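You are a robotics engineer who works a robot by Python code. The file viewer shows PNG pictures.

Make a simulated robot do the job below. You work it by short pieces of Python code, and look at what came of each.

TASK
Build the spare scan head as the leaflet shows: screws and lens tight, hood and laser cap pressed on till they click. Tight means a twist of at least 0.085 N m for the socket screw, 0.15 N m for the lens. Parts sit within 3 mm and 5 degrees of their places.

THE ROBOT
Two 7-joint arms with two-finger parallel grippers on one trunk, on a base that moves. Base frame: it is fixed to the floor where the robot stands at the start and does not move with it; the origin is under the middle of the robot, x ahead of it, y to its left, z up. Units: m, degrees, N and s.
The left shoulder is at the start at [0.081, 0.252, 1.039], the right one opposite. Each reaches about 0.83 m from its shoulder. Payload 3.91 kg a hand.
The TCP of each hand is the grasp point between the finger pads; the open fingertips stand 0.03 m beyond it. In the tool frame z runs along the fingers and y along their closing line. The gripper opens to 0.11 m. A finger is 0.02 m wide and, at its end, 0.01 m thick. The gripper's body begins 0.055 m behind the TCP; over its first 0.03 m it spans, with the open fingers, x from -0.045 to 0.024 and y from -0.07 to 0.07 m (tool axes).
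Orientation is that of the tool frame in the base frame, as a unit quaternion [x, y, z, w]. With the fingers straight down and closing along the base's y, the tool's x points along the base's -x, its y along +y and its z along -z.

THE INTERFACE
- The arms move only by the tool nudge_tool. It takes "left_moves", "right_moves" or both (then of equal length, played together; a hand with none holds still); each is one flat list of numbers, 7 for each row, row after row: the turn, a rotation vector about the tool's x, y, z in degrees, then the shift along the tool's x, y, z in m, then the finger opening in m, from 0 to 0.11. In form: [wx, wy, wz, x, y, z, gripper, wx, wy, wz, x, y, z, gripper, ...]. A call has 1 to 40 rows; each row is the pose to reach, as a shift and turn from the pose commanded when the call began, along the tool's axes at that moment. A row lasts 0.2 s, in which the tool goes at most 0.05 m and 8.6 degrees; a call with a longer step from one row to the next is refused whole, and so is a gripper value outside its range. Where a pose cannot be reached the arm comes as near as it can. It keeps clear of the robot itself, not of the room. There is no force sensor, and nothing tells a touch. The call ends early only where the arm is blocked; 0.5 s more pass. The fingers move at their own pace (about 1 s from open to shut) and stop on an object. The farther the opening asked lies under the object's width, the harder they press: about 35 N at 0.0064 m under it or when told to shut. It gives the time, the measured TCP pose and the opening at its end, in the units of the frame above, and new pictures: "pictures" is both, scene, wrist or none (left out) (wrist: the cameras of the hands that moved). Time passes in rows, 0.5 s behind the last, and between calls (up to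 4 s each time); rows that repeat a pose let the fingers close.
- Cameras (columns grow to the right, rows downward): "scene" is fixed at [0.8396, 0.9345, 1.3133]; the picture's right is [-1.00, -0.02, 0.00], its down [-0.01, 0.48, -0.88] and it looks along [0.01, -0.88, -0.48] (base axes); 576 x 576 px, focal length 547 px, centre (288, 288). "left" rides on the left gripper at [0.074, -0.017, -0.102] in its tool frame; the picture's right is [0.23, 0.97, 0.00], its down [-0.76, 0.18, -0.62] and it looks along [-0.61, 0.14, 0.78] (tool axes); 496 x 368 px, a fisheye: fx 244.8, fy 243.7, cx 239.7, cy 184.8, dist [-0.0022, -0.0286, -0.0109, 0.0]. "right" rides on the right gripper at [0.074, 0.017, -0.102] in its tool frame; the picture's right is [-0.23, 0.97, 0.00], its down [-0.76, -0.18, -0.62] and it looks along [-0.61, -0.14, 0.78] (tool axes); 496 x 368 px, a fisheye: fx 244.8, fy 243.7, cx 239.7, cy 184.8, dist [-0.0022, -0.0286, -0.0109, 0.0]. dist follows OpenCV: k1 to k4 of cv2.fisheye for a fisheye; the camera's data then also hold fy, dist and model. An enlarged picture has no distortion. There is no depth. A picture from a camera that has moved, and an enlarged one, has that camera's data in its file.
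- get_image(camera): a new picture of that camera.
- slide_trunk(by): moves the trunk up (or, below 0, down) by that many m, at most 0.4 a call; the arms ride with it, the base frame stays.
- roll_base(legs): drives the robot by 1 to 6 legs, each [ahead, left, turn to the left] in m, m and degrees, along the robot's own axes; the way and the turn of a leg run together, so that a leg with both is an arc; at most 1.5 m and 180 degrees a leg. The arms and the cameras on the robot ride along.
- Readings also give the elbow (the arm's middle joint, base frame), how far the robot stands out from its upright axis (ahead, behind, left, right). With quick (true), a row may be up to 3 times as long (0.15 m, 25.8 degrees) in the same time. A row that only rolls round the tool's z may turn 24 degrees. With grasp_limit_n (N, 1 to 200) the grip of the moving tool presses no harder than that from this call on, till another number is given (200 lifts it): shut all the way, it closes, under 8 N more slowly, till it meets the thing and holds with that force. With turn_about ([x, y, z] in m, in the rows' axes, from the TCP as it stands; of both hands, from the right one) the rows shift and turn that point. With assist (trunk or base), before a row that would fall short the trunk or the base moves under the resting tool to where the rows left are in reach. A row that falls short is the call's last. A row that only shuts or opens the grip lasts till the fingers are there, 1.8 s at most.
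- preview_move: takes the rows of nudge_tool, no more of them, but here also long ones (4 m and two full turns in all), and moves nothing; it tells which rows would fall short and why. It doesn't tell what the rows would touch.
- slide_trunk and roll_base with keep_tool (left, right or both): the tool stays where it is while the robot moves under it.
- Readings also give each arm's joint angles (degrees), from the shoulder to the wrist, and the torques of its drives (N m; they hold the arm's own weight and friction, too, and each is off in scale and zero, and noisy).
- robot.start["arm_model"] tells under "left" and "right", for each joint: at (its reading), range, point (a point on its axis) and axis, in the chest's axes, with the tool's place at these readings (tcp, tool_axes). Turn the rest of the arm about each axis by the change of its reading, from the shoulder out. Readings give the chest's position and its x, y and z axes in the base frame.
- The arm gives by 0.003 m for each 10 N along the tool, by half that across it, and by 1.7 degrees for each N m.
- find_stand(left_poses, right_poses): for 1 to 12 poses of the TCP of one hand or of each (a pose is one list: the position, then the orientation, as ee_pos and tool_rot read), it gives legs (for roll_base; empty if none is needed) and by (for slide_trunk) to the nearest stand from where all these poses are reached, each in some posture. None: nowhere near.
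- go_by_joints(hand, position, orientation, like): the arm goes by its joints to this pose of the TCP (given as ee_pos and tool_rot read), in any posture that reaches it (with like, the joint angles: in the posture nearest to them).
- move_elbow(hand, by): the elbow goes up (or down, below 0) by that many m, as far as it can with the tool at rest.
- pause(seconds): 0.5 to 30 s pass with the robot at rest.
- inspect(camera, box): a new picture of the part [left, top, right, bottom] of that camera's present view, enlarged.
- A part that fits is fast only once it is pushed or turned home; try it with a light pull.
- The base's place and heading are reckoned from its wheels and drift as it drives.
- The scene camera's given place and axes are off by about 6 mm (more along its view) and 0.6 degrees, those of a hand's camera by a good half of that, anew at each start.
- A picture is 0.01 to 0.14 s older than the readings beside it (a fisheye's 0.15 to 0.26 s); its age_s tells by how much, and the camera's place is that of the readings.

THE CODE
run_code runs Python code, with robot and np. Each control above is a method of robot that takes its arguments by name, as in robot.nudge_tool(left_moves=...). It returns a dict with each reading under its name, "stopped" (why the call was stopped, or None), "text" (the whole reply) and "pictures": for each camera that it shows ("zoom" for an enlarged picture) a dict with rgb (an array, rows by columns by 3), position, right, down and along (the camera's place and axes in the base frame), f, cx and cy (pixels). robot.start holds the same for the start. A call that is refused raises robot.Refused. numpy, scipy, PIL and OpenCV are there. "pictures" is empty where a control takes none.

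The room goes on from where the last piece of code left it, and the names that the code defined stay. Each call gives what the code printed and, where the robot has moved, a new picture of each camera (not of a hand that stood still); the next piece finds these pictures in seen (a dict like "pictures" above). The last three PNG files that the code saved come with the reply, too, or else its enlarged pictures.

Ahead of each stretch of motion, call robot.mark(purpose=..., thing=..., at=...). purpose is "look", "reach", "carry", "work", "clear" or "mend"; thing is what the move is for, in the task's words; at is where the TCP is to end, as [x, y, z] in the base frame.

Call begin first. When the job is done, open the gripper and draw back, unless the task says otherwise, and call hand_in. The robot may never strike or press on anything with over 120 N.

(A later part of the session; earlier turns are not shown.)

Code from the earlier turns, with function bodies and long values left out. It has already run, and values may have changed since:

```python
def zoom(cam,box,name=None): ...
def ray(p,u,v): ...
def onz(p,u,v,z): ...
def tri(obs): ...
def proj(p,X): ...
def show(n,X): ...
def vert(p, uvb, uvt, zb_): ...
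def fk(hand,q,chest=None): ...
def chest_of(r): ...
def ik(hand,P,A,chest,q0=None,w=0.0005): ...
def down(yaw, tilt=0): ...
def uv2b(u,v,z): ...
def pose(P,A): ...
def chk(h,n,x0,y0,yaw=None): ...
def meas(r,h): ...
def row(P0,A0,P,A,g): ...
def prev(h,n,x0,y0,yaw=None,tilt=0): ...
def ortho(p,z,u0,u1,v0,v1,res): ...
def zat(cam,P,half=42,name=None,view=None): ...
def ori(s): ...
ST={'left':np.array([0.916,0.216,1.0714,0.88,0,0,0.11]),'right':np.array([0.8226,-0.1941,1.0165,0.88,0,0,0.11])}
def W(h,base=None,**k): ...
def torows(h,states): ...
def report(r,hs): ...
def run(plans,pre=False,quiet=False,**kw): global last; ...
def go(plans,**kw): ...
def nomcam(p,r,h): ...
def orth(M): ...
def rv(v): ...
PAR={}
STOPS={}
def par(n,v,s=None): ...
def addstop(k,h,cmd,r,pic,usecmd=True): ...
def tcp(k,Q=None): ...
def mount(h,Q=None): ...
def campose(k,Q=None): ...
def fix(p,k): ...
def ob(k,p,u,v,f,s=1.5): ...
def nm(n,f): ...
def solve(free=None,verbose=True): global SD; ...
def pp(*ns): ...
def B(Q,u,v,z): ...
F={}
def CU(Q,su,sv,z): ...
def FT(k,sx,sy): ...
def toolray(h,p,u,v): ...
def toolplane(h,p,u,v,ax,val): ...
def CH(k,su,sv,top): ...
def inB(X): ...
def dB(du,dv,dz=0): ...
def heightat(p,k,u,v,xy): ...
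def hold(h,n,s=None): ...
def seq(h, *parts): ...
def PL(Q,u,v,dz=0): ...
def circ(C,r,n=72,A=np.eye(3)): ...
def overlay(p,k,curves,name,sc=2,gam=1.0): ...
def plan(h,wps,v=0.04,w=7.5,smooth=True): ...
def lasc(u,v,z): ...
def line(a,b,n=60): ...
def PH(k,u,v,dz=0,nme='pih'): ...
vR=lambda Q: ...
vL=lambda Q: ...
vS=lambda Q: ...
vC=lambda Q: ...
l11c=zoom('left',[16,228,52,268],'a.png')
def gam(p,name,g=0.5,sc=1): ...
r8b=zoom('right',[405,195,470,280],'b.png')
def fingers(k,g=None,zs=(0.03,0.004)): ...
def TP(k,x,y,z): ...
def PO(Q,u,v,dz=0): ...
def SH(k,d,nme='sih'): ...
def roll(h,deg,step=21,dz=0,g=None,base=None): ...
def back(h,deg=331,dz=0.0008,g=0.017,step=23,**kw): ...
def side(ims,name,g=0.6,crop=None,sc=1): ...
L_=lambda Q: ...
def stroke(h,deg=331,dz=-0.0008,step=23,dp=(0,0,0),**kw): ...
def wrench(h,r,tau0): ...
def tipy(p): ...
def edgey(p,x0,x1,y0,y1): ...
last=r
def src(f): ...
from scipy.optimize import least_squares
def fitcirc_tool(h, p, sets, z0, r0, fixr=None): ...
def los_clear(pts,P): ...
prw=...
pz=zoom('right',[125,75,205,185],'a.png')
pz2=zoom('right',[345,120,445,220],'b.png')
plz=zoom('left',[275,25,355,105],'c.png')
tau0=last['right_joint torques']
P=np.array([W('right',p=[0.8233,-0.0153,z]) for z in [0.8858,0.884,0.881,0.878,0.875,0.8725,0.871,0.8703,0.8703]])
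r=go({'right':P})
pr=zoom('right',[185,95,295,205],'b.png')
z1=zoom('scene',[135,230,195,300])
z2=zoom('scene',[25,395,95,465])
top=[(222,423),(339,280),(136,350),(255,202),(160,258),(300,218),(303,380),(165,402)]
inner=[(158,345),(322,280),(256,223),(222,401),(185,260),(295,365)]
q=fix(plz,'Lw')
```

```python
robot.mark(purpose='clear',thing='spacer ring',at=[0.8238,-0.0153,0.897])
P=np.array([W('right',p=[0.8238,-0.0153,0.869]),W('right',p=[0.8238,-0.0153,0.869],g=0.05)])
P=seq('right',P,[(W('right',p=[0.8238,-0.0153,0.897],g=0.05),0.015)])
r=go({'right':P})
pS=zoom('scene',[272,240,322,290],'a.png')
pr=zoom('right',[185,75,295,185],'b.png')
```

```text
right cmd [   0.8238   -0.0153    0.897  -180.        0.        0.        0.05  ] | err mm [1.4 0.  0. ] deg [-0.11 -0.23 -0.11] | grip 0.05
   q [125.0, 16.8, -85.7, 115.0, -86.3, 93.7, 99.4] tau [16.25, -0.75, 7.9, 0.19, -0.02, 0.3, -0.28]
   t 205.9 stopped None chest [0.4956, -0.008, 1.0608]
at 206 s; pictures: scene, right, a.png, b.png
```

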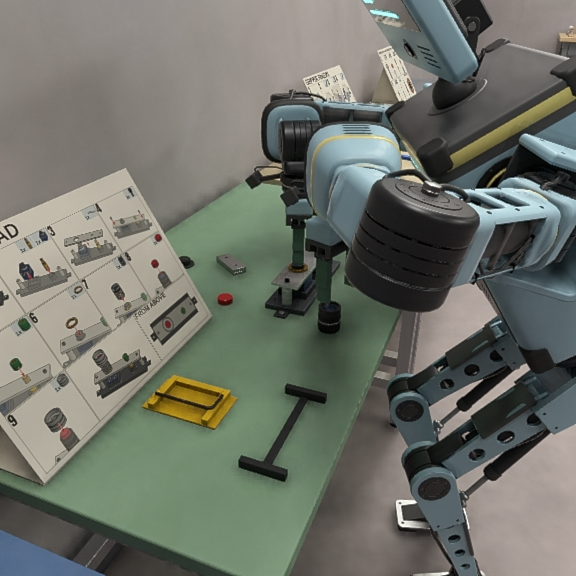

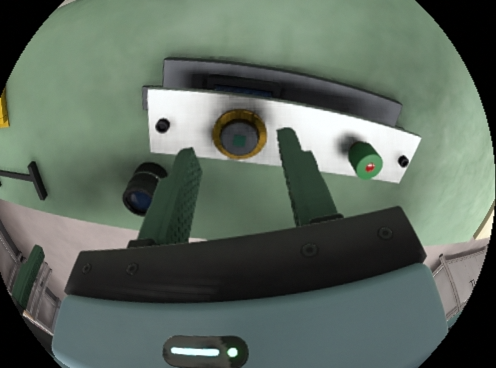

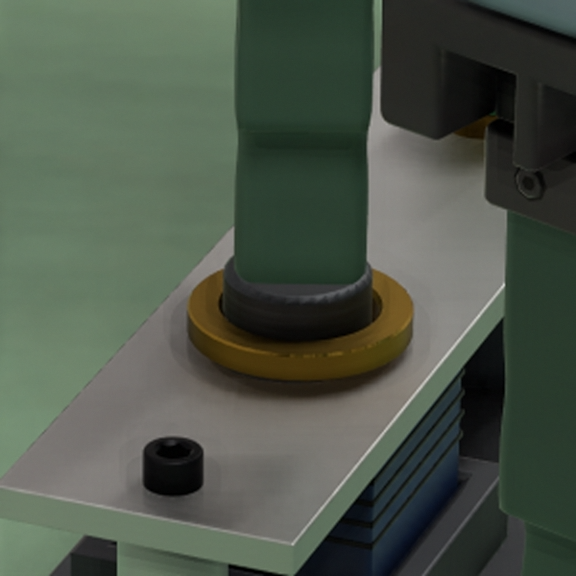

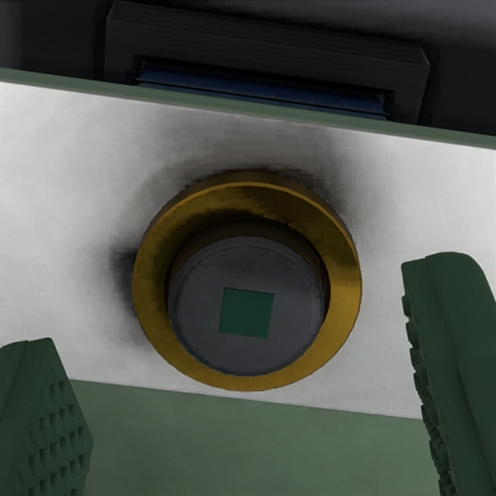

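```python
nk=F['camin'](PAR)
print('ring top',heightat(pS,'S',300.5,309,nk),'neck top',heightat(pS,'S',297,271,nk))
Rr=plan('right',[(W('right',p=[0.90,-0.005,0.895],yaw=-145,g=0.046),0.03,8),(W('right',p=[0.9636,0.0135,0.845],yaw=-111,g=0.046),0.022,8),(W('right',p=[0.9636,0.0135,0.826],yaw=-111,g=0.046),0.01)])
L=seq('left',hold('left',1),[(W('left',p=[0.7672,0.101,0.875],yaw=230,g=0.06),0.03,8.2),(W('left',p=[0.7672,0.101,0.830],yaw=235,g=0.06),0.015)])
L=np.vstack([L,L[-1:]])
print(len(L),len(Rr))
ok=run({'left':L,'right':Rr},pre=True)
if ok:
    robot.mark(purpose='reach',thing='lens',at=[0.7672,0.101,0.830])
    r=go({'left':L,'right':Rr})
    pl=zoom('left',[175,95,315,235],'a.png')
    pr=zoom('right',[185,85,295,195],'b.png')
```

```text
ring top (np.float64(0.06328228818543413), np.float64(0.0006537092431265772)) neck top (np.float64(0.07034744990072261), np.float64(3.7345732294449244e-05))
17 13
17 rows: every row is in reach
left cmd [  0.7672   0.101    0.83   235.       0.       0.       0.06  ] | err mm [ 1.2 -0.6  2.9] deg [-0.    0.26  0.03] | grip 0.0599
   q [132.7, 31.4, -106.8, 135.2, -91.9, 75.8, 156.9] tau [14.58, -0.05, 4.83, -0.21, 0.09, 0.12, -0.11]
right cmd [   0.9636    0.0135    0.826  -111.        0.        0.        0.046 ] | err mm [0.1 0.9 1.6] deg [-0.22 -0.29 -0.03] | grip 0.0458
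   q [118.1, 8.3, -90.2, 81.2, -94.7, 88.5, 4.9] tau [19.57, -1.58, 8.47, 1.8, -0.11, 0.16, -0.14]
   t 209.4 stopped None chest [0.4935, -0.0077, 1.0652]
at 209 s; pictures: scene, right, left, a.png, b.png
```

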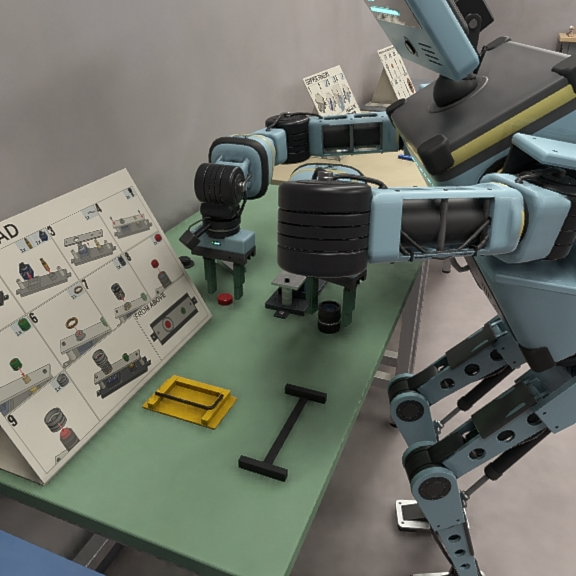

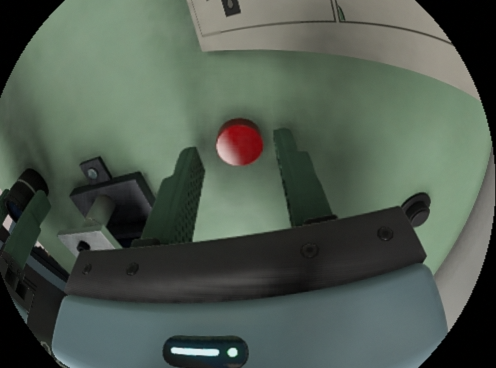

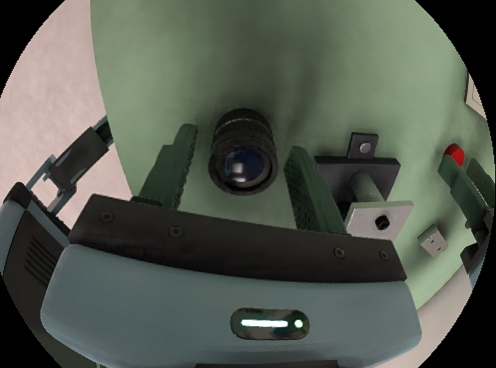

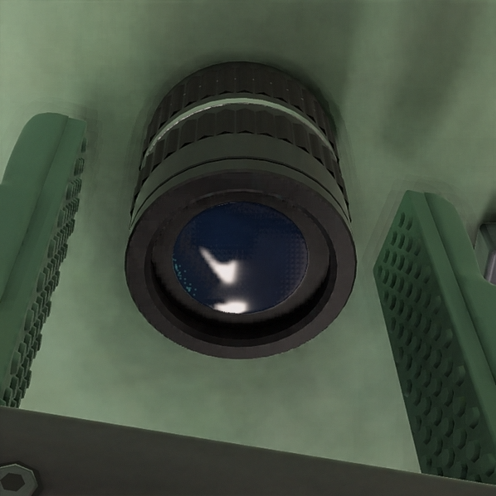

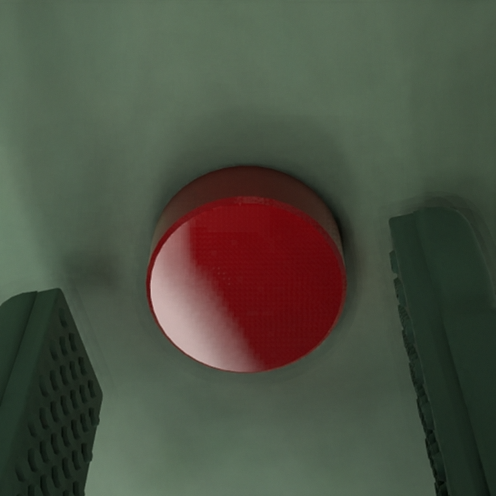

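```python
addstop('Ll','left',ST['left'],last,pl); addstop('Rf','right',ST['right'],last,pr)
lo=[(124,265),(357,262),(240,359),(240,167),(160,330),(322,331),(158,197),(322,194)]
li=[(145,262),(336,262),(240,346),(240,189)]
for z in (0.005,0.008,0.011): print('lens',fitcirc_tool('left',pl,[(lo,0,0),(li,0,1)],z,[0.02,0.016]))
fo=[(146,285),(347,283),(245,373),(245,196),(175,347),(318,345),(176,223),(317,222)]
for z in (0.035,0.038,0.041): print('filt',fitcirc_tool('right',pr,[(fo,0,0),([(247,165)],0.0105,0)],z,[0.015]))
pl2=zoom('left',[325,125,435,255],'a.png')
pr2=zoom('right',[40,145,160,265],'b.png')
pS=zoom('scene',[198,268,252,322]); pS2=zoom('scene',[300,285,360,345])
side([pS,pS2],'c.png',g=0.6)
print(np.round(tcp('Ll')[0],4),np.round(tcp('Rf')[0],4))
```

```text
lens (array([ 0.4275, -0.015 ,  5.    , 19.588 , 16.1752]), array([ 0.16,  0.  ,  0.01,  0.16, -0.4 , -0.04,  0.03,  0.07,  0.07, -0.08,  0.27, -0.26, -0.  ]))
lens (array([-1.6133,  0.5135,  8.    , 20.1157, 16.6109]), array([ 0.16,  0.  ,  0.01,  0.17, -0.41, -0.04,  0.03,  0.07,  0.07, -0.08,  0.28, -0.26, -0.  ]))
lens (array([-3.654 ,  1.0419, 11.    , 20.6434, 17.0467]), array([ 0.16,  0.  ,  0.01,  0.17, -0.42, -0.04,  0.03,  0.07,  0.07, -0.09,  0.29, -0.27, -0.  ]))
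filt (array([ 0.4499,  1.3642, 35.    , 14.8778]), array([ 0.02,  0.08,  0.04,  0.02,  0.1 , -0.18, -0.19,  0.01,  0.1 , -0.  ]))
filt (array([-1.1893,  0.9559, 37.9999, 15.2203]), array([ 0.01,  0.07,  0.05, -0.01,  0.1 , -0.18, -0.22, -0.01,  0.17, -0.  ]))
filt (array([-2.8285,  0.5477, 40.9999, 15.5628]), array([-0.  ,  0.07,  0.06, -0.03,  0.11, -0.18, -0.24, -0.03,  0.25, -0.  ]))
[0.768  0.1009 0.8308] [0.9635 0.0139 0.8266]
at 209 s; pictures: a.png, b.png, c.png
```

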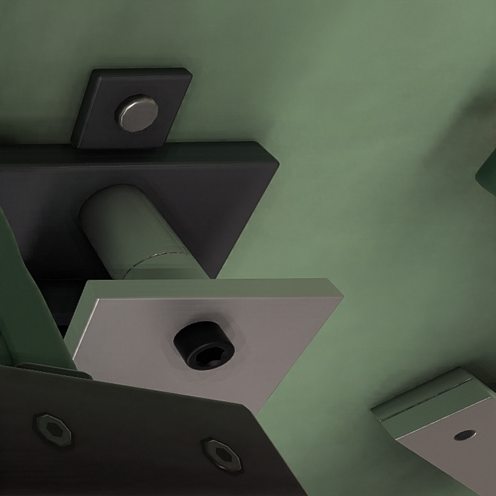

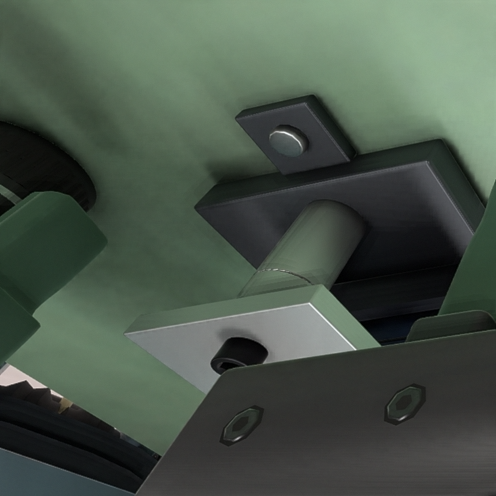

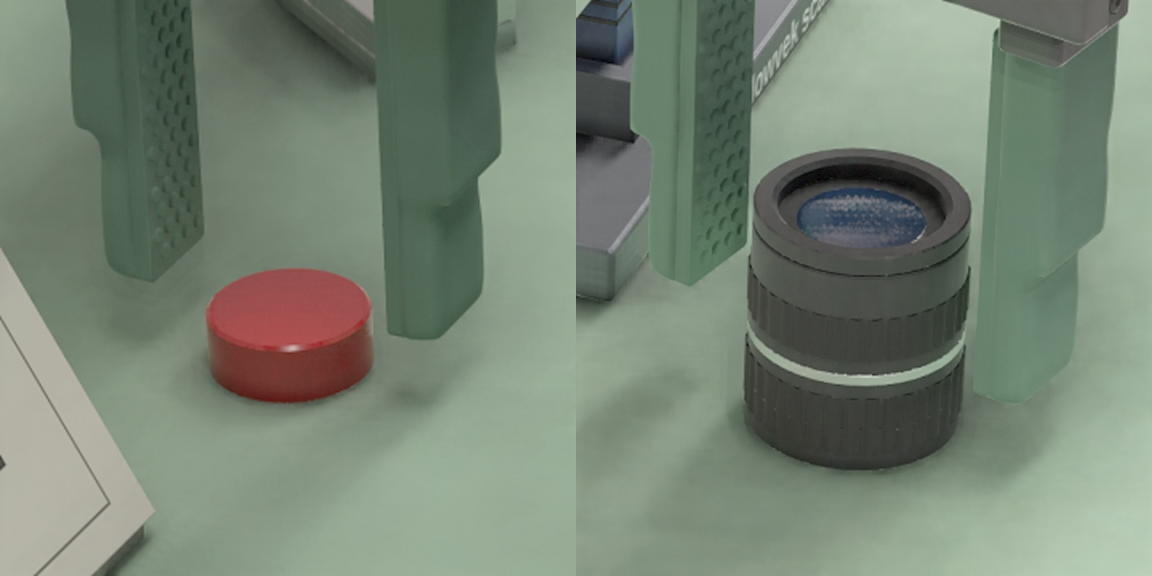

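```python
ob('Ll',pl2,344,296,F['poLF'],1.5); ob('Ll',pl2,97,298,F['poLN'],1.5); ob('Ll',pl2,280,164,F['bcLF'],2)
ob('Rf',pr2,309,303,F['poLF'],1.5); ob('Rf',pr2,124,334,F['poLN'],1.5); ob('Rf',pr2,427,160,F['bcLF'],2);ob('Rf',pr2,193,207,F['bcLN'],2)
solve(free=['sLl','sRf'])
for k in ['Ll','Rf']: print(k,np.round(tcp(k)[0],4),np.round(PAR['s'+k],4))
P,A=tcp('Ll'); print('lens in tool',A.T@(PAR['lens']-P)*1000)
P,A=tcp('Rf'); print('filt in tool',A.T@(PAR['filt']-P)*1000)
print(heightat(pS2,'S',862.5-576,203,PAR['lens']),heightat(pS2,'S',854-576,405,PAR['lens']))
```

```text
rms 0.58 bad: [('L10', 'pih', [0.3, 3.1]), ('L11', 'filt', [1.0, 2.9]), ('S', 'tp', [-2.3, -2.8])]
Ll [0.7688 0.1008 0.8312] [ 0.0016 -0.0002  0.0012  0.0139  0.258  -0.0096]
Rf [0.9636 0.014  0.8261] [ 0.      0.0005  0.0001 -0.1885 -0.2313 -0.0244]
lens in tool [ 0.6213 -1.1093  6.6767]
filt in tool [-0.1566  0.1773 35.8867]
(np.float64(0.04546899637450019), np.float64(6.935126641484873e-05)) (np.float64(0.0016854439250284514), np.float64(0.0003642714857781277))
at 209 s; pictures: none, as the robot has not moved
```

```python
robot.mark(purpose='reach',thing='lens and filter',at=[0.7667,0.1003,0.830])
Rr=np.array([W('right',p=[0.9645,0.0131,z]) for z in (0.822,0.817,0.8143,0.8138)]+[W('right',p=[0.9645,0.0131,0.8138],g=0)])
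L=np.array([W('left',p=[0.7667,0.1003,0.830])]*4+[W('left',p=[0.7667,0.1003,0.830],g=0)])
r=go({'left':L,'right':Rr},grasp_limit_n=20)
pl=zoom('left',[175,95,315,235],'a.png')
pr=zoom('right',[185,95,295,205],'b.png')
pS=zoom('scene',[198,268,252,322]); pS2=zoom('scene',[300,285,360,345])
side([pS,pS2],'c.png',g=0.6)
```

```text
left cmd [  0.7667   0.1003   0.83   235.       0.       0.       0.    ] | err mm [ 1.4 -0.5  1.3] deg [ 0.15 -0.05  0.03] | grip 0.039
   q [132.5, 31.1, -106.9, 135.4, -92.5, 75.8, 157.4] tau [14.11, -0.03, 4.81, -0.75, 0.18, 0.05, -0.16]
right cmd [   0.9645    0.0131    0.8138 -111.        0.        0.        0.    ] | err mm [ 1.2 -1.2 -1.4] deg [ 0.04 -0.25 -0.03] | grip 0.028
   q [116.9, 8.7, -90.8, 80.9, -95.6, 87.2, 4.3] tau [19.24, -1.28, 8.07, 1.82, -0.09, 0.15, -0.16]
   t 211.9 stopped None chest [0.4935, -0.0077, 1.0652]
at 212 s; pictures: scene, right, left, a.png, b.png, c.png
```

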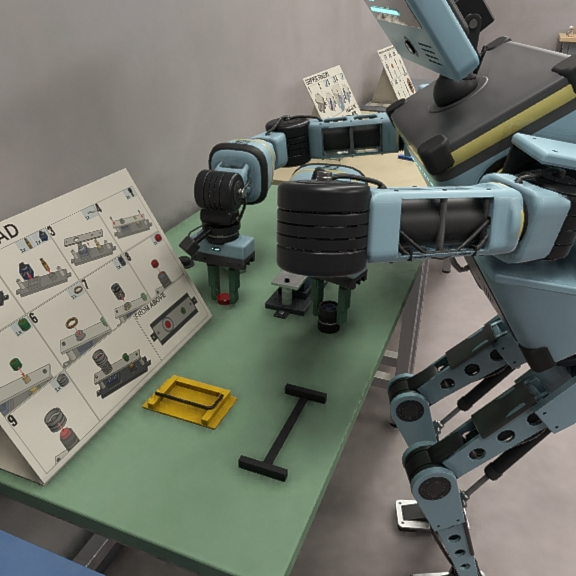

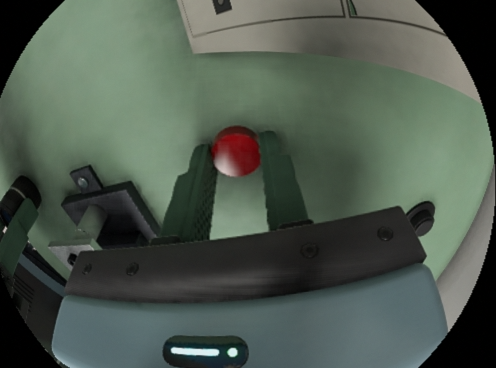

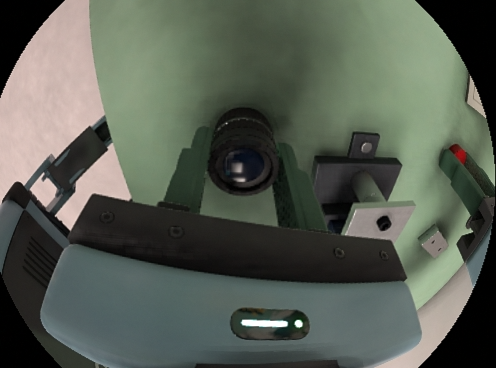

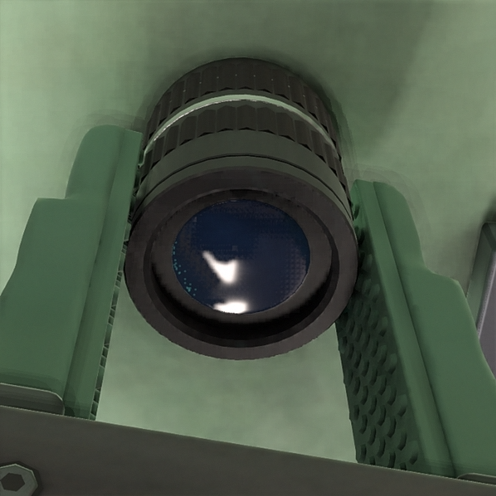

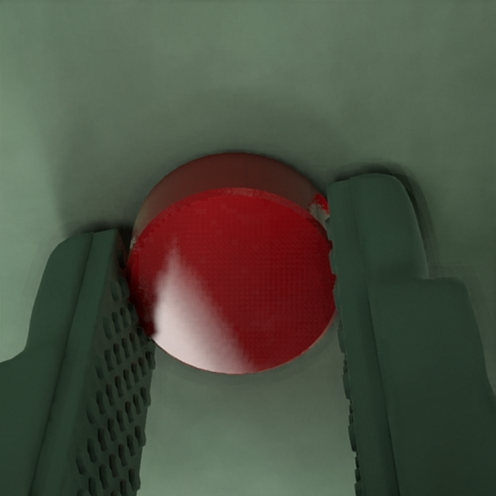

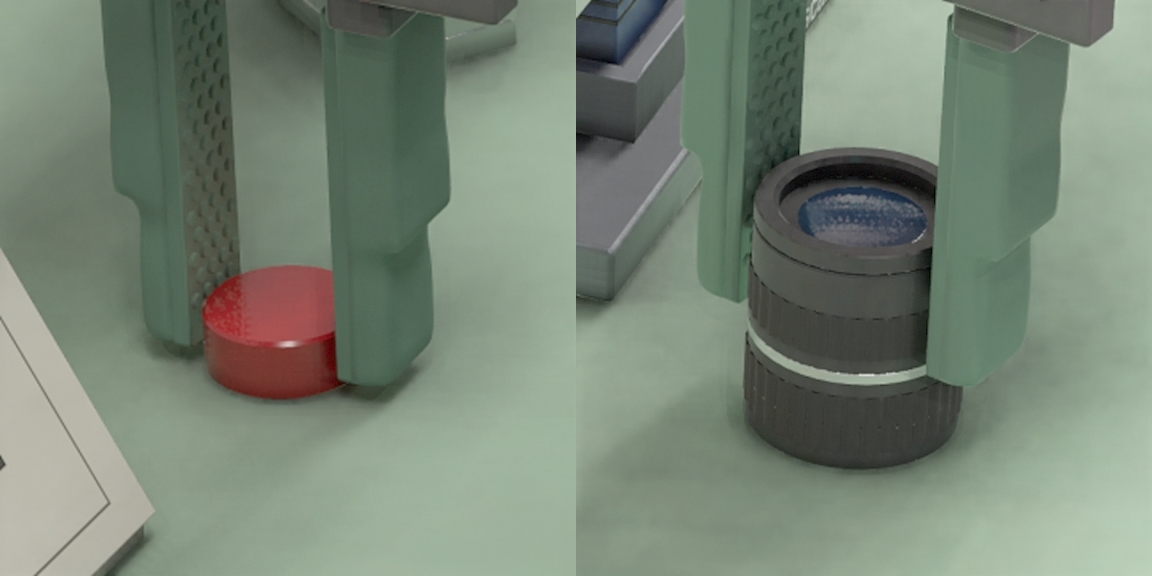

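```python
Rr=plan('right',[(W('right',z=0.835),0.012),(W('right',p=[0.965,-0.03,0.875]),0.03),(W('right',p=[0.965,-0.16,0.91]),0.035)])
L=plan('left',[(W('left',z=0.85),0.012),(W('left',p=[0.775,0.085,0.908]),0.025),(W('left',p=[0.815,0.003,0.915]),0.025),(W('left',p=[0.8242,-0.015,0.907]),0.01)])
L=np.vstack([L,L[-1:]])
print(len(L),len(Rr))
ok=run({'left':L,'right':Rr},pre=True)
if ok:
    robot.mark(purpose='carry',thing='lens',at=[0.8242,-0.015,0.907])
    r=go({'left':L,'right':Rr})
    pl=zoom('left',[175,75,315,215],'a.png')
    plw=zoom('left',[110,10,390,290],'b.png')
    pS=zoom('scene',[272,234,322,284]); gam(pS,'c.png',0.6)
```

```text
14 9
14 rows: every row is in reach
left cmd [  0.8242  -0.015    0.907  235.       0.       0.       0.    ] | err mm [ 1.6 -0.1  2.5] deg [0.   0.   0.03] | grip 0.039
   q [138.3, 12.3, -97.3, 111.1, -77.1, 81.0, 150.9] tau [16.84, 0.63, 5.74, -2.9, 0.04, 0.05, -0.12]
right cmd [   0.965   -0.16     0.91  -111.       0.       0.       0.   ] | err mm [ 0.6 -0.3 -1.4] deg [ 0.04 -0.25 -0.03] | grip 0.028
   q [124.1, 35.4, -84.1, 98.9, -88.0, 96.2, -4.4] tau [17.94, -2.11, 8.13, 1.22, -0.09, 0.11, -0.14]
   t 214.9 stopped None chest [0.4936, -0.0076, 1.065]
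at 215 s; pictures: scene, right, left, a.png, b.png, c.png
```

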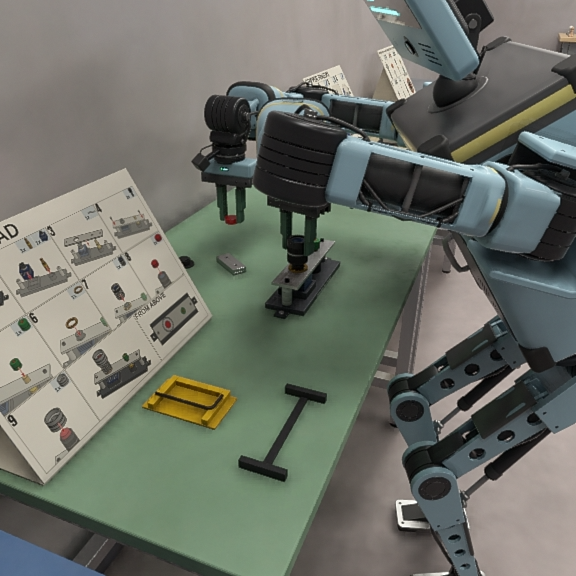

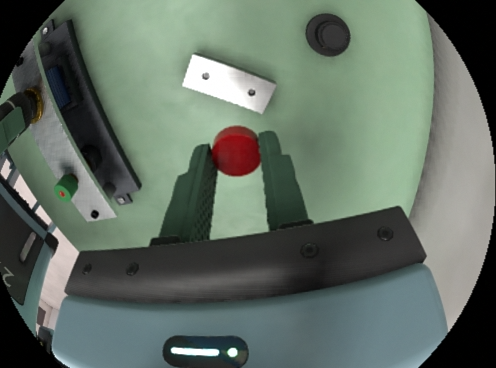

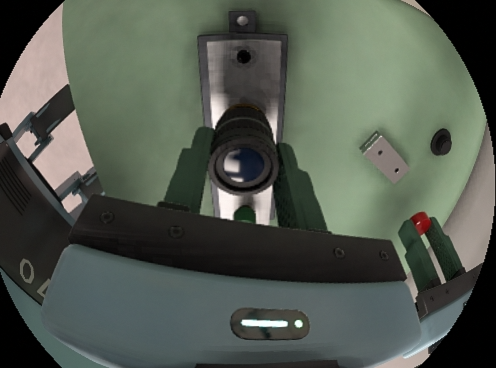

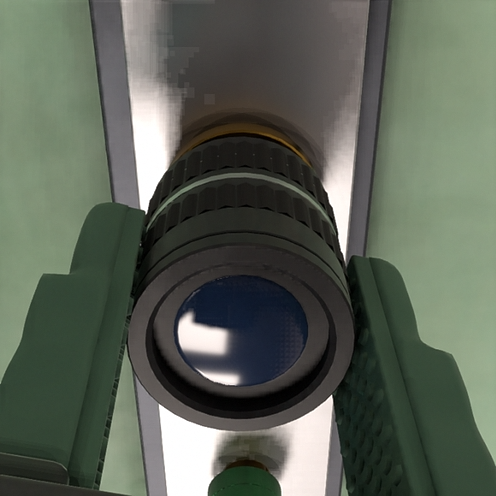

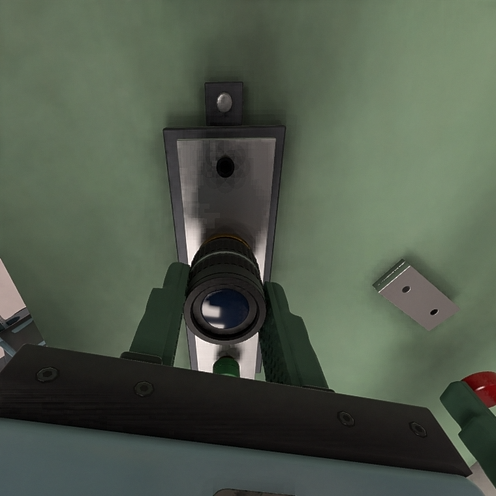

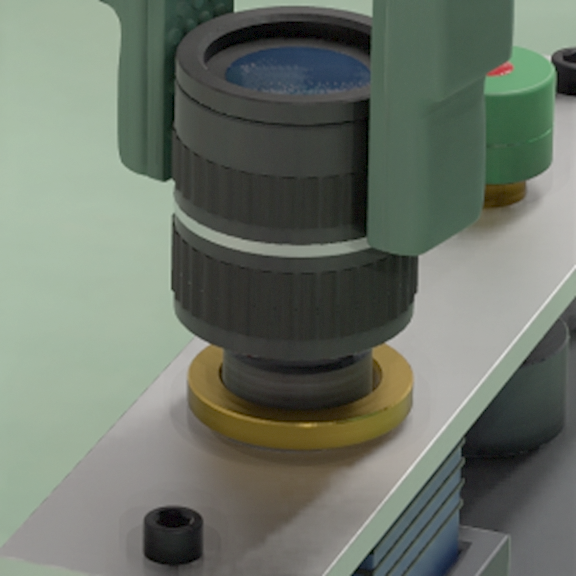

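```python
pl3=zoom('left',[190,0,300,110],'a.png')
addstop('Ln','left',ST['left'],last,pl3)
q=fix(pl3,'Ln')
for n in ['poLF','poLN','bcLF','bcLN','poL']: print(n,proj(q,F[n](PAR)))
print(proj(q,B(PAR,0,0.1,0.0635)))
pr2=zoom('right',[0,60,80,140]); gam(pr2,'b.png',0.7)
```

```text
poLF [[364.7165 222.714 ]]
poLN [[109.8595 227.2715]]
bcLF [[389.8477 194.4494]]
bcLN [[ 75.248  201.0464]]
poL [[237.3385 292.1563]]
[[233.8117 298.5522]]
at 215 s; pictures: a.png, b.png
```

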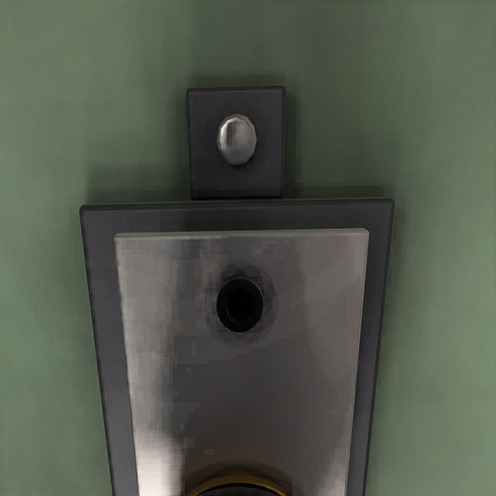

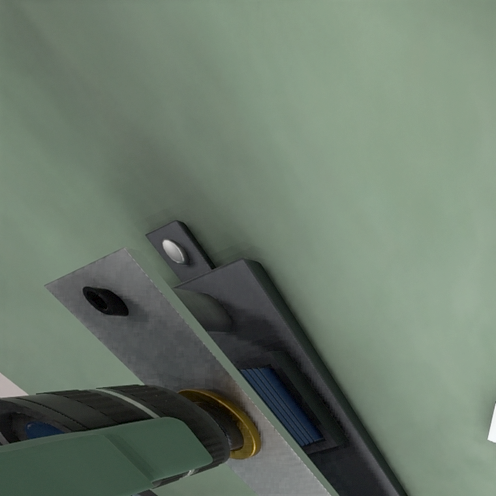

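```python
ob('Ln',pl3,368,232,F['poLF'],1.5); ob('Ln',pl3,115,237,F['poLN'],1.5); ob('Ln',pl3,394,202,F['bcLF'],2); ob('Ln',pl3,80,209,F['bcLN'],2)
ob('Ln',pl3,238,307,lambda Q:B(Q,0,0.1,0.0635),2)
solve(free=['sLn']); P,A=tcp('Ln'); print(np.round(P,4),np.round(PAR['sLn'],4))
print('neck in tool',A.T@(nk-P)*1000)
lo=[(128,338),(354,335),(241,431),(241,246),(162,402),(320,403),(160,274),(322,272)]
print('lens',fitcirc_tool('left',pl,[(lo,0,0)],0.006,[0.02],fixr=0.02), fitcirc_tool('left',pl,[(lo,0,0)],0.006,[0.02]))
pr3=zoom('right',[5,80,60,135]); 
addstop('Rw','right',ST['right'],last,pr3)
ob('Rw',pr2,128,249,F['poLF'],1.5); ob('Rw',pr2,44,285,F['poLN'],1.5); ob('Rw',pr2,245,260,F['bcLF'],2)
solve(free=['sRw'])
lb=P+A@np.array([0,0,0.051])
overlay(pr3,'Rw',[circ(lb,0.02),circ(nk,0.0125),circ(nk-np.array([0,0,0.008]),0.019)],'a.png',gam=0.6)
overlay(pS,'S',[circ(lb,0.02),circ(nk,0.0125),circ(lb+np.array([0,0,0.045]),0.02)],'b.png',gam=0.6)
```

```text
rms 0.58 bad: [('L10', 'pih', [0.3, 3.1]), ('L11', 'filt', [1.0, 2.9]), ('S', 'tp', [-2.3, -2.8])]
[ 0.8248 -0.0132  0.9077] [ 0.0006  0.0018  0.0007  0.0126  0.0519 -0.0265]
neck in tool [-1.6447  1.4637 56.6708]
lens (array([-1.4921,  0.6283,  7.7417, 19.9999]), array([ 0.18,  0.01,  0.2 , -0.15, -0.3 , -0.07,  0.07,  0.06, -0.  ])) (array([-0.3063,  0.319 ,  6.    , 19.6934]), array([ 0.18,  0.01,  0.2 , -0.15, -0.3 , -0.06,  0.07,  0.06, -0.  ]))
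rms 0.58 bad: [('L10', 'pih', [0.3, 3.1]), ('L11', 'filt', [1.0, 2.9]), ('S', 'tp', [-2.3, -2.8])]
at 215 s; pictures: a.png, b.png
```

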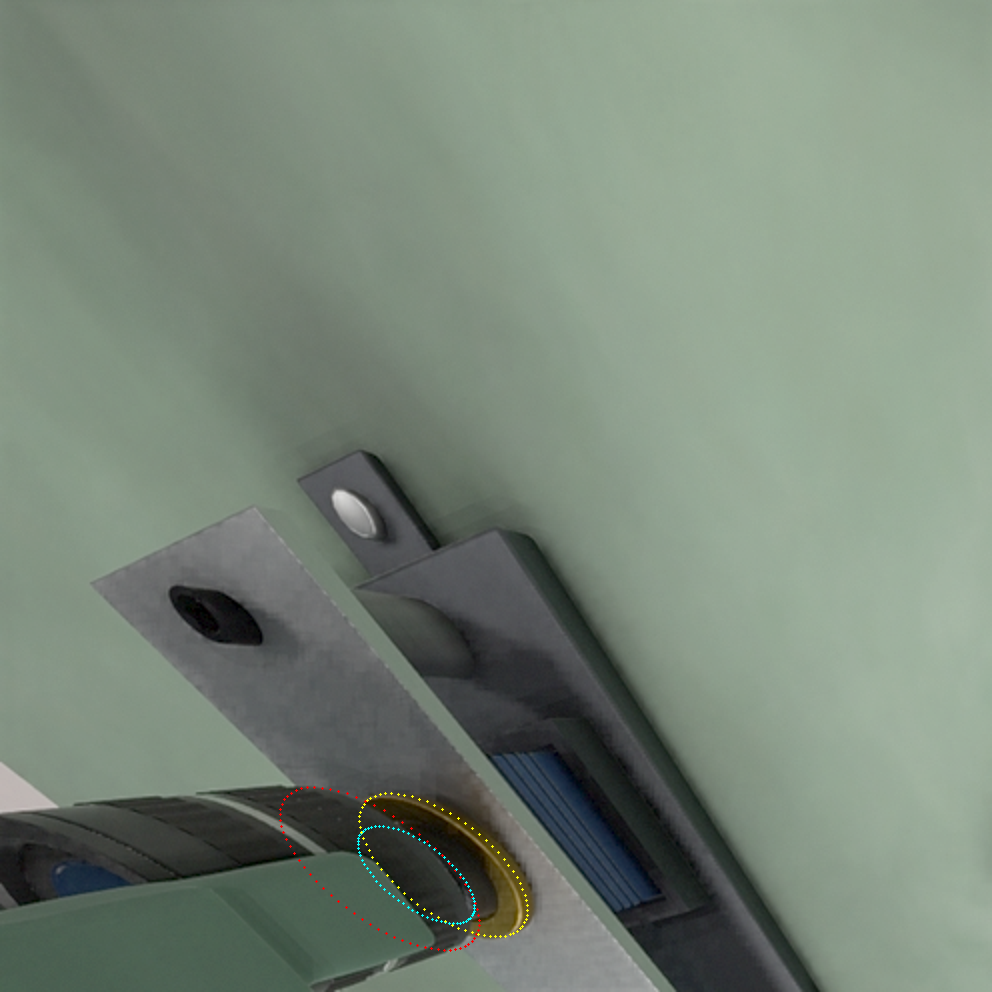

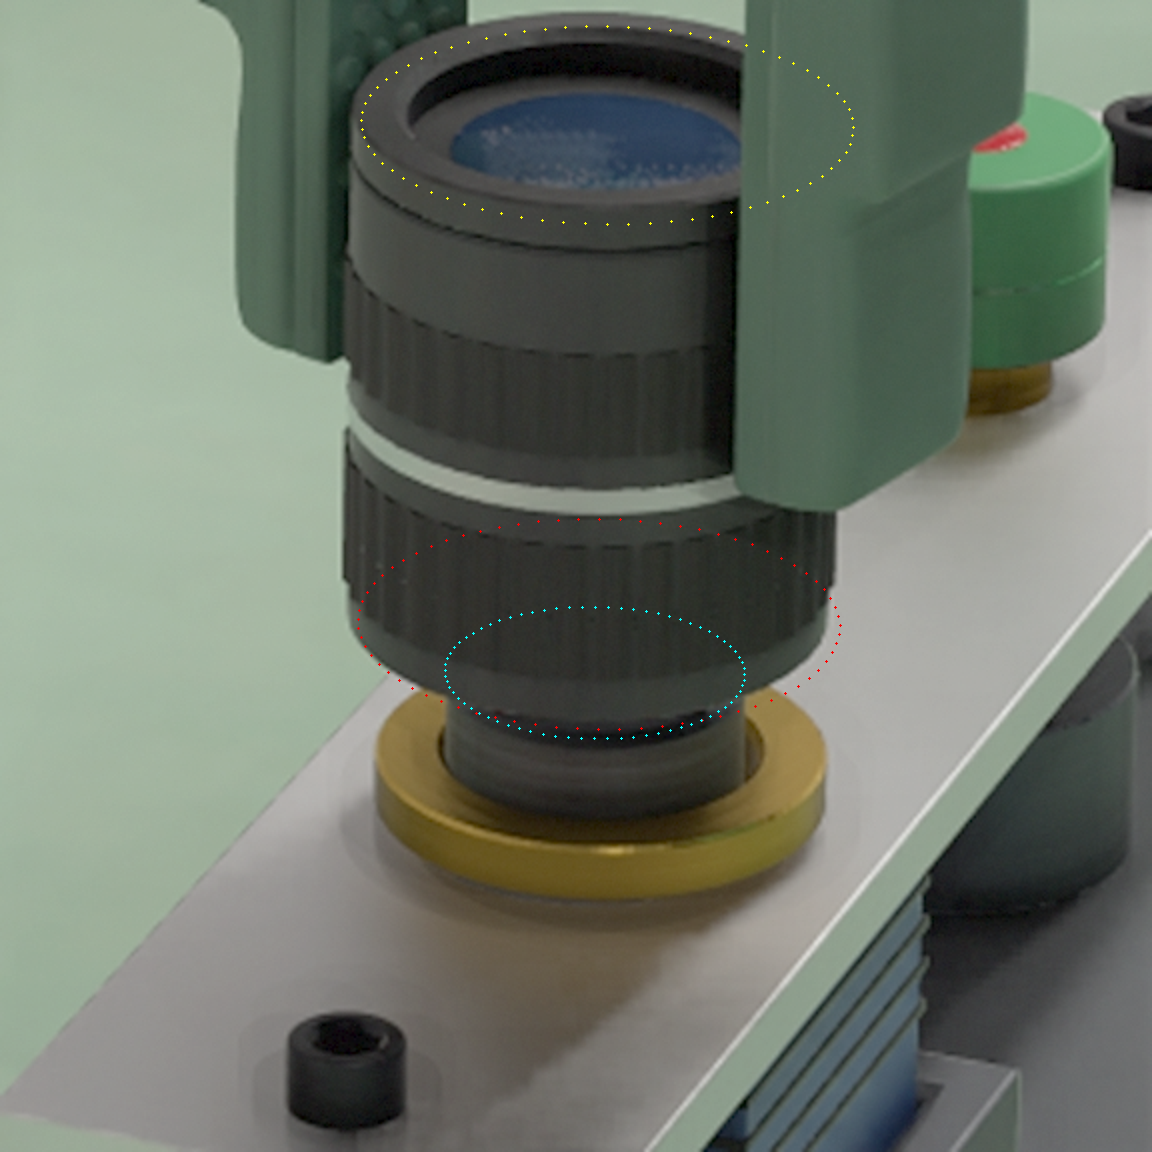

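```python
robot.mark(purpose='carry',thing='lens',at=[0.8238,-0.0171,0.897])
tau0=last['left_joint torques']
P=np.array([W('left',p=[0.8238,-0.0171,z]) for z in [0.906,0.904,0.902,0.900,0.898,0.897,0.897]])
r=go({'left':P})
print(wrench('left',r,tau0))
pS=zoom('scene',[272,234,322,284]); gam(pS,'c.png',0.6)
pr3=zoom('right',[5,80,60,135]); gam(pr3,'b.png',0.6)
pl=zoom('left',[175,75,315,215],'a.png')
```

```text
left cmd [  0.8238  -0.0171   0.897  235.       0.       0.       0.    ] | err mm [ 0.7 -0.1  1.4] deg [0.1  0.05 0.03] | grip 0.039
   q [137.3, 11.7, -98.2, 111.0, -78.2, 80.3, 151.3] tau [16.73, 0.91, 6.02, -3.14, 0.12, 0.04, -0.12]
   t 216.4 stopped None chest [0.4938, -0.0077, 1.065]
[-0.1034  0.0639  0.4882]
at 216 s; pictures: scene, left, c.png, b.png, a.png
```

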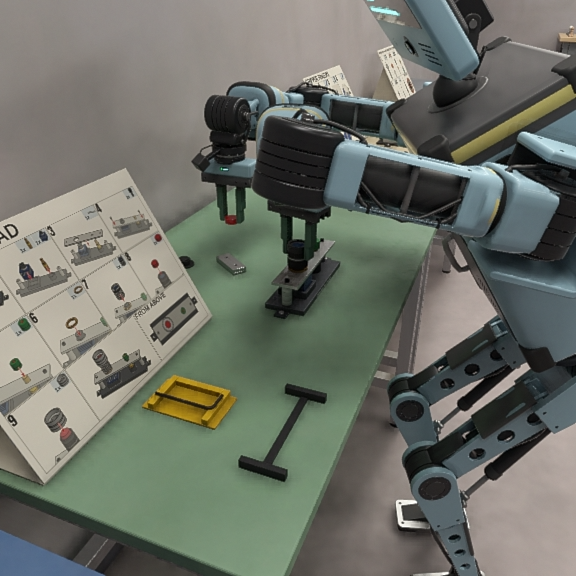

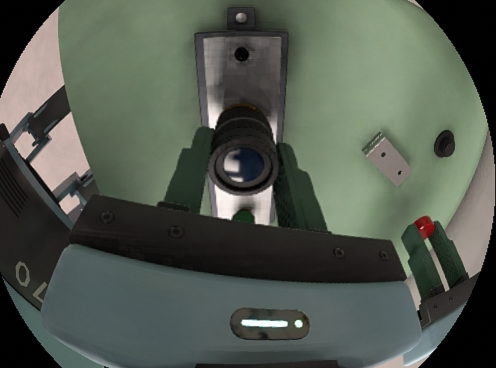

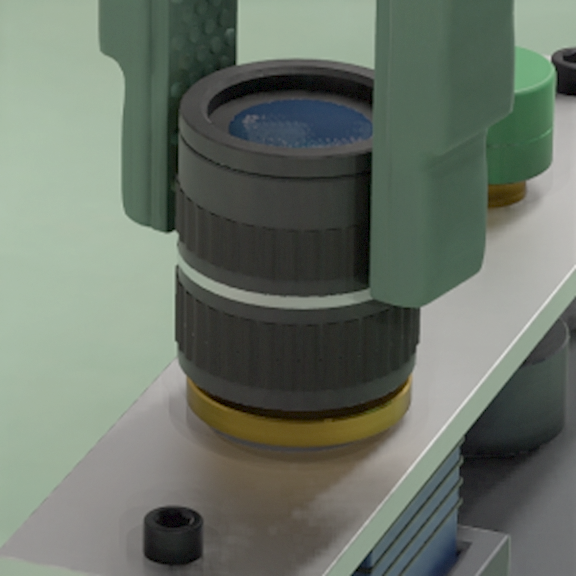

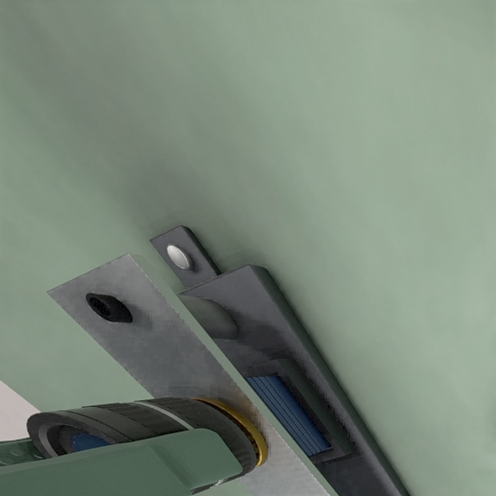

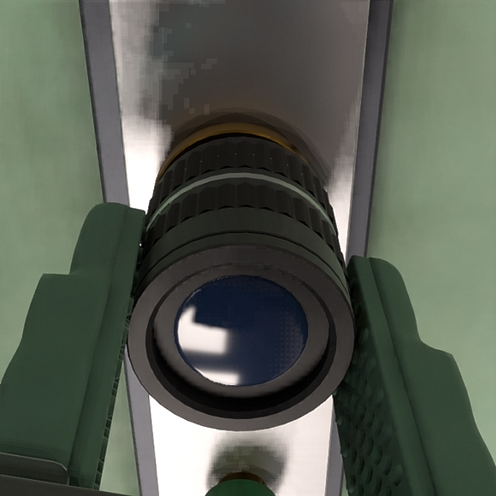

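```python
robot.mark(purpose='carry',thing='lens',at=[0.8238,-0.0171,0.894])
tau0=last['left_joint torques']
P=np.array([W('left',z=z) for z in [0.8955,0.8942,0.894]])
r=go({'left':P})
print(wrench('left',r,tau0))
pS0=pS; pS=zoom('scene',[272,234,322,284]); side([pS0,pS],'c.png',0.6)
import cv2
def shift(a,b,box,s=40):
    x0,y0,x1,y1=box; ga=cv2.cvtColor(a['rgb'],cv2.COLOR_RGB2GRAY).astype(np.float32); gb=cv2.cvtColor(b['rgb'],cv2.COLOR_RGB2GRAY).astype(np.float32)
    T=ga[y0:y1,x0:x1]; X0,Y0=max(0,x0-s),max(0,y0-s); I=gb[Y0:y1+s,X0:x1+s]; m=cv2.matchTemplate(I,T,cv2.TM_CCOEFF_NORMED); _,mx,_,(i,j)=cv2.minMaxLoc(m)
    def sub(a,b,c): d=a-2*b+c; return 0 if d==0 else 0.5*(a-c)/d
    di=sub(m[j,i-1],m[j,i],m[j,i+1]) if 0<i<m.shape[1]-1 else 0; dj=sub(m[j-1,i],m[j,i],m[j+1,i]) if 0<j<m.shape[0]-1 else 0
    return round(float(X0+i+di-x0),2),round(float(Y0+j+dj-y0),2),round(mx,3)
print(shift(pS0,pS,(185,250,360,325)),shift(pS0,pS,(375,180,490,310)))
```

```text
left cmd [  0.8238  -0.0171   0.894  235.       0.       0.       0.    ] | err mm [ 0.7 -0.2  4.4] deg [0.15 0.21 0.03] | grip 0.039
   q [137.2, 11.6, -98.1, 110.8, -78.2, 80.4, 151.3] tau [15.42, -0.71, 4.88, -2.51, 0.08, -0.29, -0.11]
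   t 217.2 stopped None chest [0.4933, -0.0074, 1.0651]
[-0.5681 -2.1093 -4.8151]
(-1.45, 1.24, 0.992) (-0.91, 1.08, 0.997)
at 217 s; pictures: scene, c.png
```

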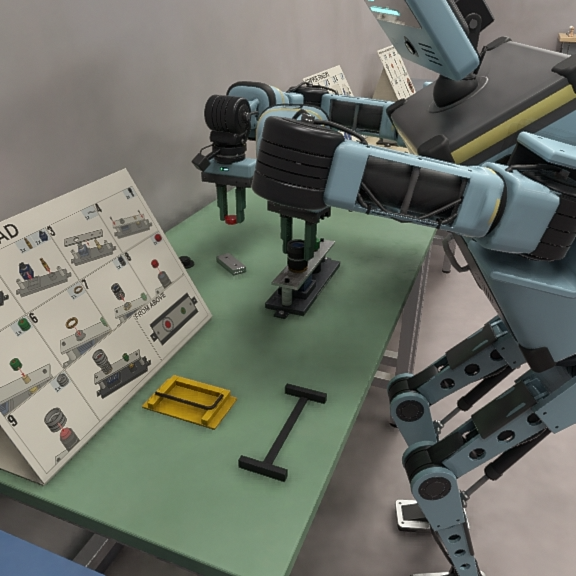

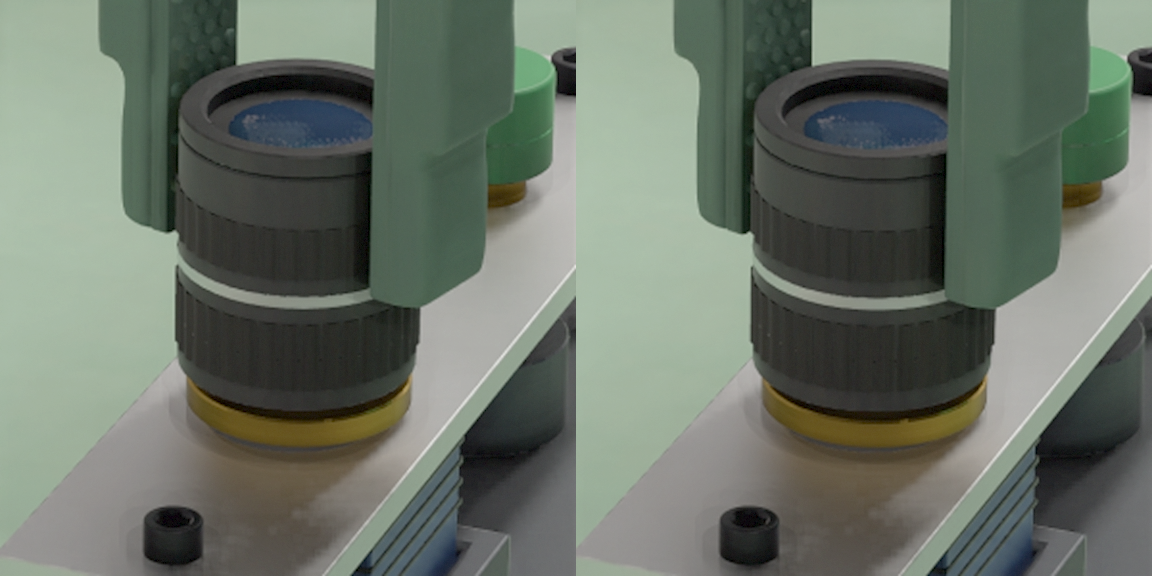

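```python
robot.mark(purpose='work',thing='lens',at=[0.8238,-0.0171,0.8935])
P=roll('left',316,step=22,dz=-0.0004); P=np.vstack([P,P[-1:]])
r=go({'left':P})
print(wrench('left',r,tau0))
pS0=pS; pS=zoom('scene',[272,234,322,284]); side([pS0,pS],'c.png',0.6)
print(shift(pS0,pS,(250,385,350,415),10))
```

```text
left cmd [  0.8238  -0.0171   0.8936 -81.       0.       0.       0.    ] | err mm [0.8 1.8 3.2] deg [-0.07 -0.09  0.01] | grip 0.039
   q [124.6, 12.2, -86.5, 111.1, -87.0, 92.9, -162.8] tau [14.01, -0.94, 4.38, -0.17, 0.3, -0.02, -0.17]
   t 220.9 stopped None chest [0.495, -0.0077, 1.0666]
[-3.3238 -0.8643 -6.2066]
(3.66, 3.13, 0.899)
at 221 s; pictures: scene, left, c.png
```

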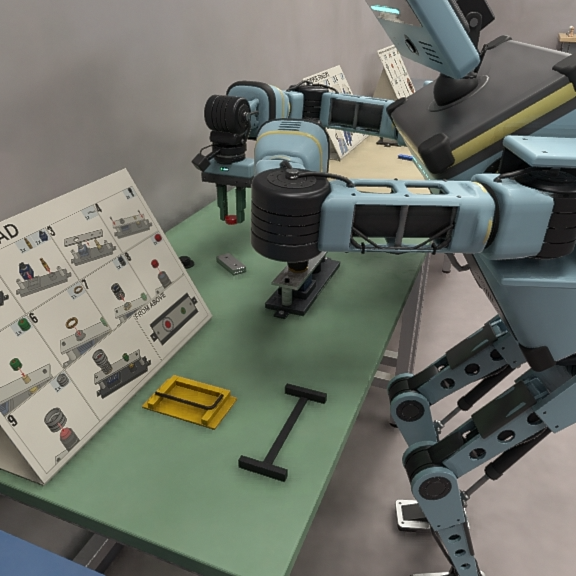

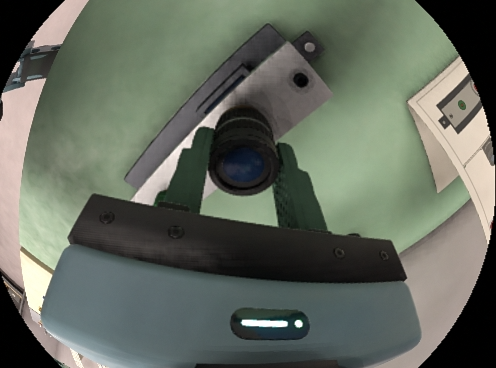

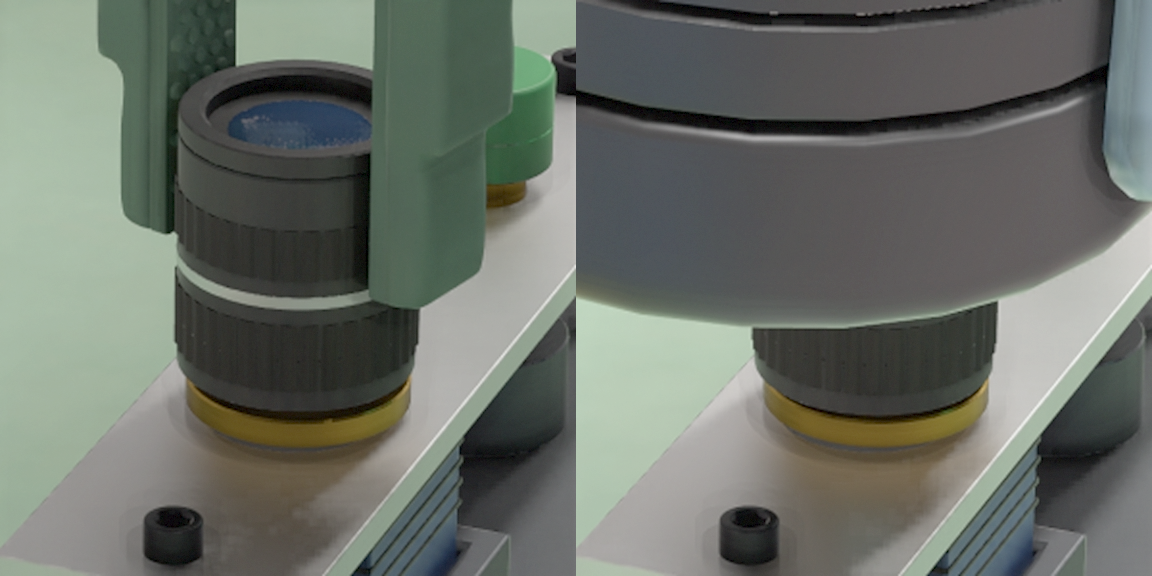

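```python
def cyc(deg=316,dz=-0.0007,up=0.0,dp=(0,0,0)):
    o=W('left',g=0.048); P1=roll('left',-316,step=23,base=o,dz=up); 
    w=np.linspace(0,1,len(P1))[:,None]; P1[:,:3]+=w*np.array(dp)
    c=W('left',P1[-1],g=0.0); P2=roll('left',deg,step=22,base=c,dz=dz)
    return go({'left':np.vstack([[o],P1,[c],P2,P2[-1:]])})
robot.mark(purpose='work',thing='lens',at=[0.8238,-0.0171,0.894])
r=cyc(up=0.001)
print(wrench('left',r,tau0))
pS0=pS; pS=zoom('scene',[272,234,322,284]); side([pS0,pS],'c.png',0.6)
print(shift(pS0,pS,(250,385,350,413),10))
```

```text
left cmd [  0.8238  -0.0171   0.8939 -81.       0.       0.       0.    ] | err mm [ 3.  -0.6  1.2] deg [ 0.17 -0.15 -0.08] | grip 0.0396
   q [125.2, 12.0, -87.1, 110.9, -86.6, 92.6, -163.0] tau [17.0, -1.09, 6.16, -1.16, 0.04, -0.21, -0.19]
   t 228.9 stopped None chest [0.4954, -0.008, 1.0657]
[-1.7346 -1.9906  0.4272]
(-2.66, 2.17, 0.819)
at 229 s; pictures: scene, c.png
```

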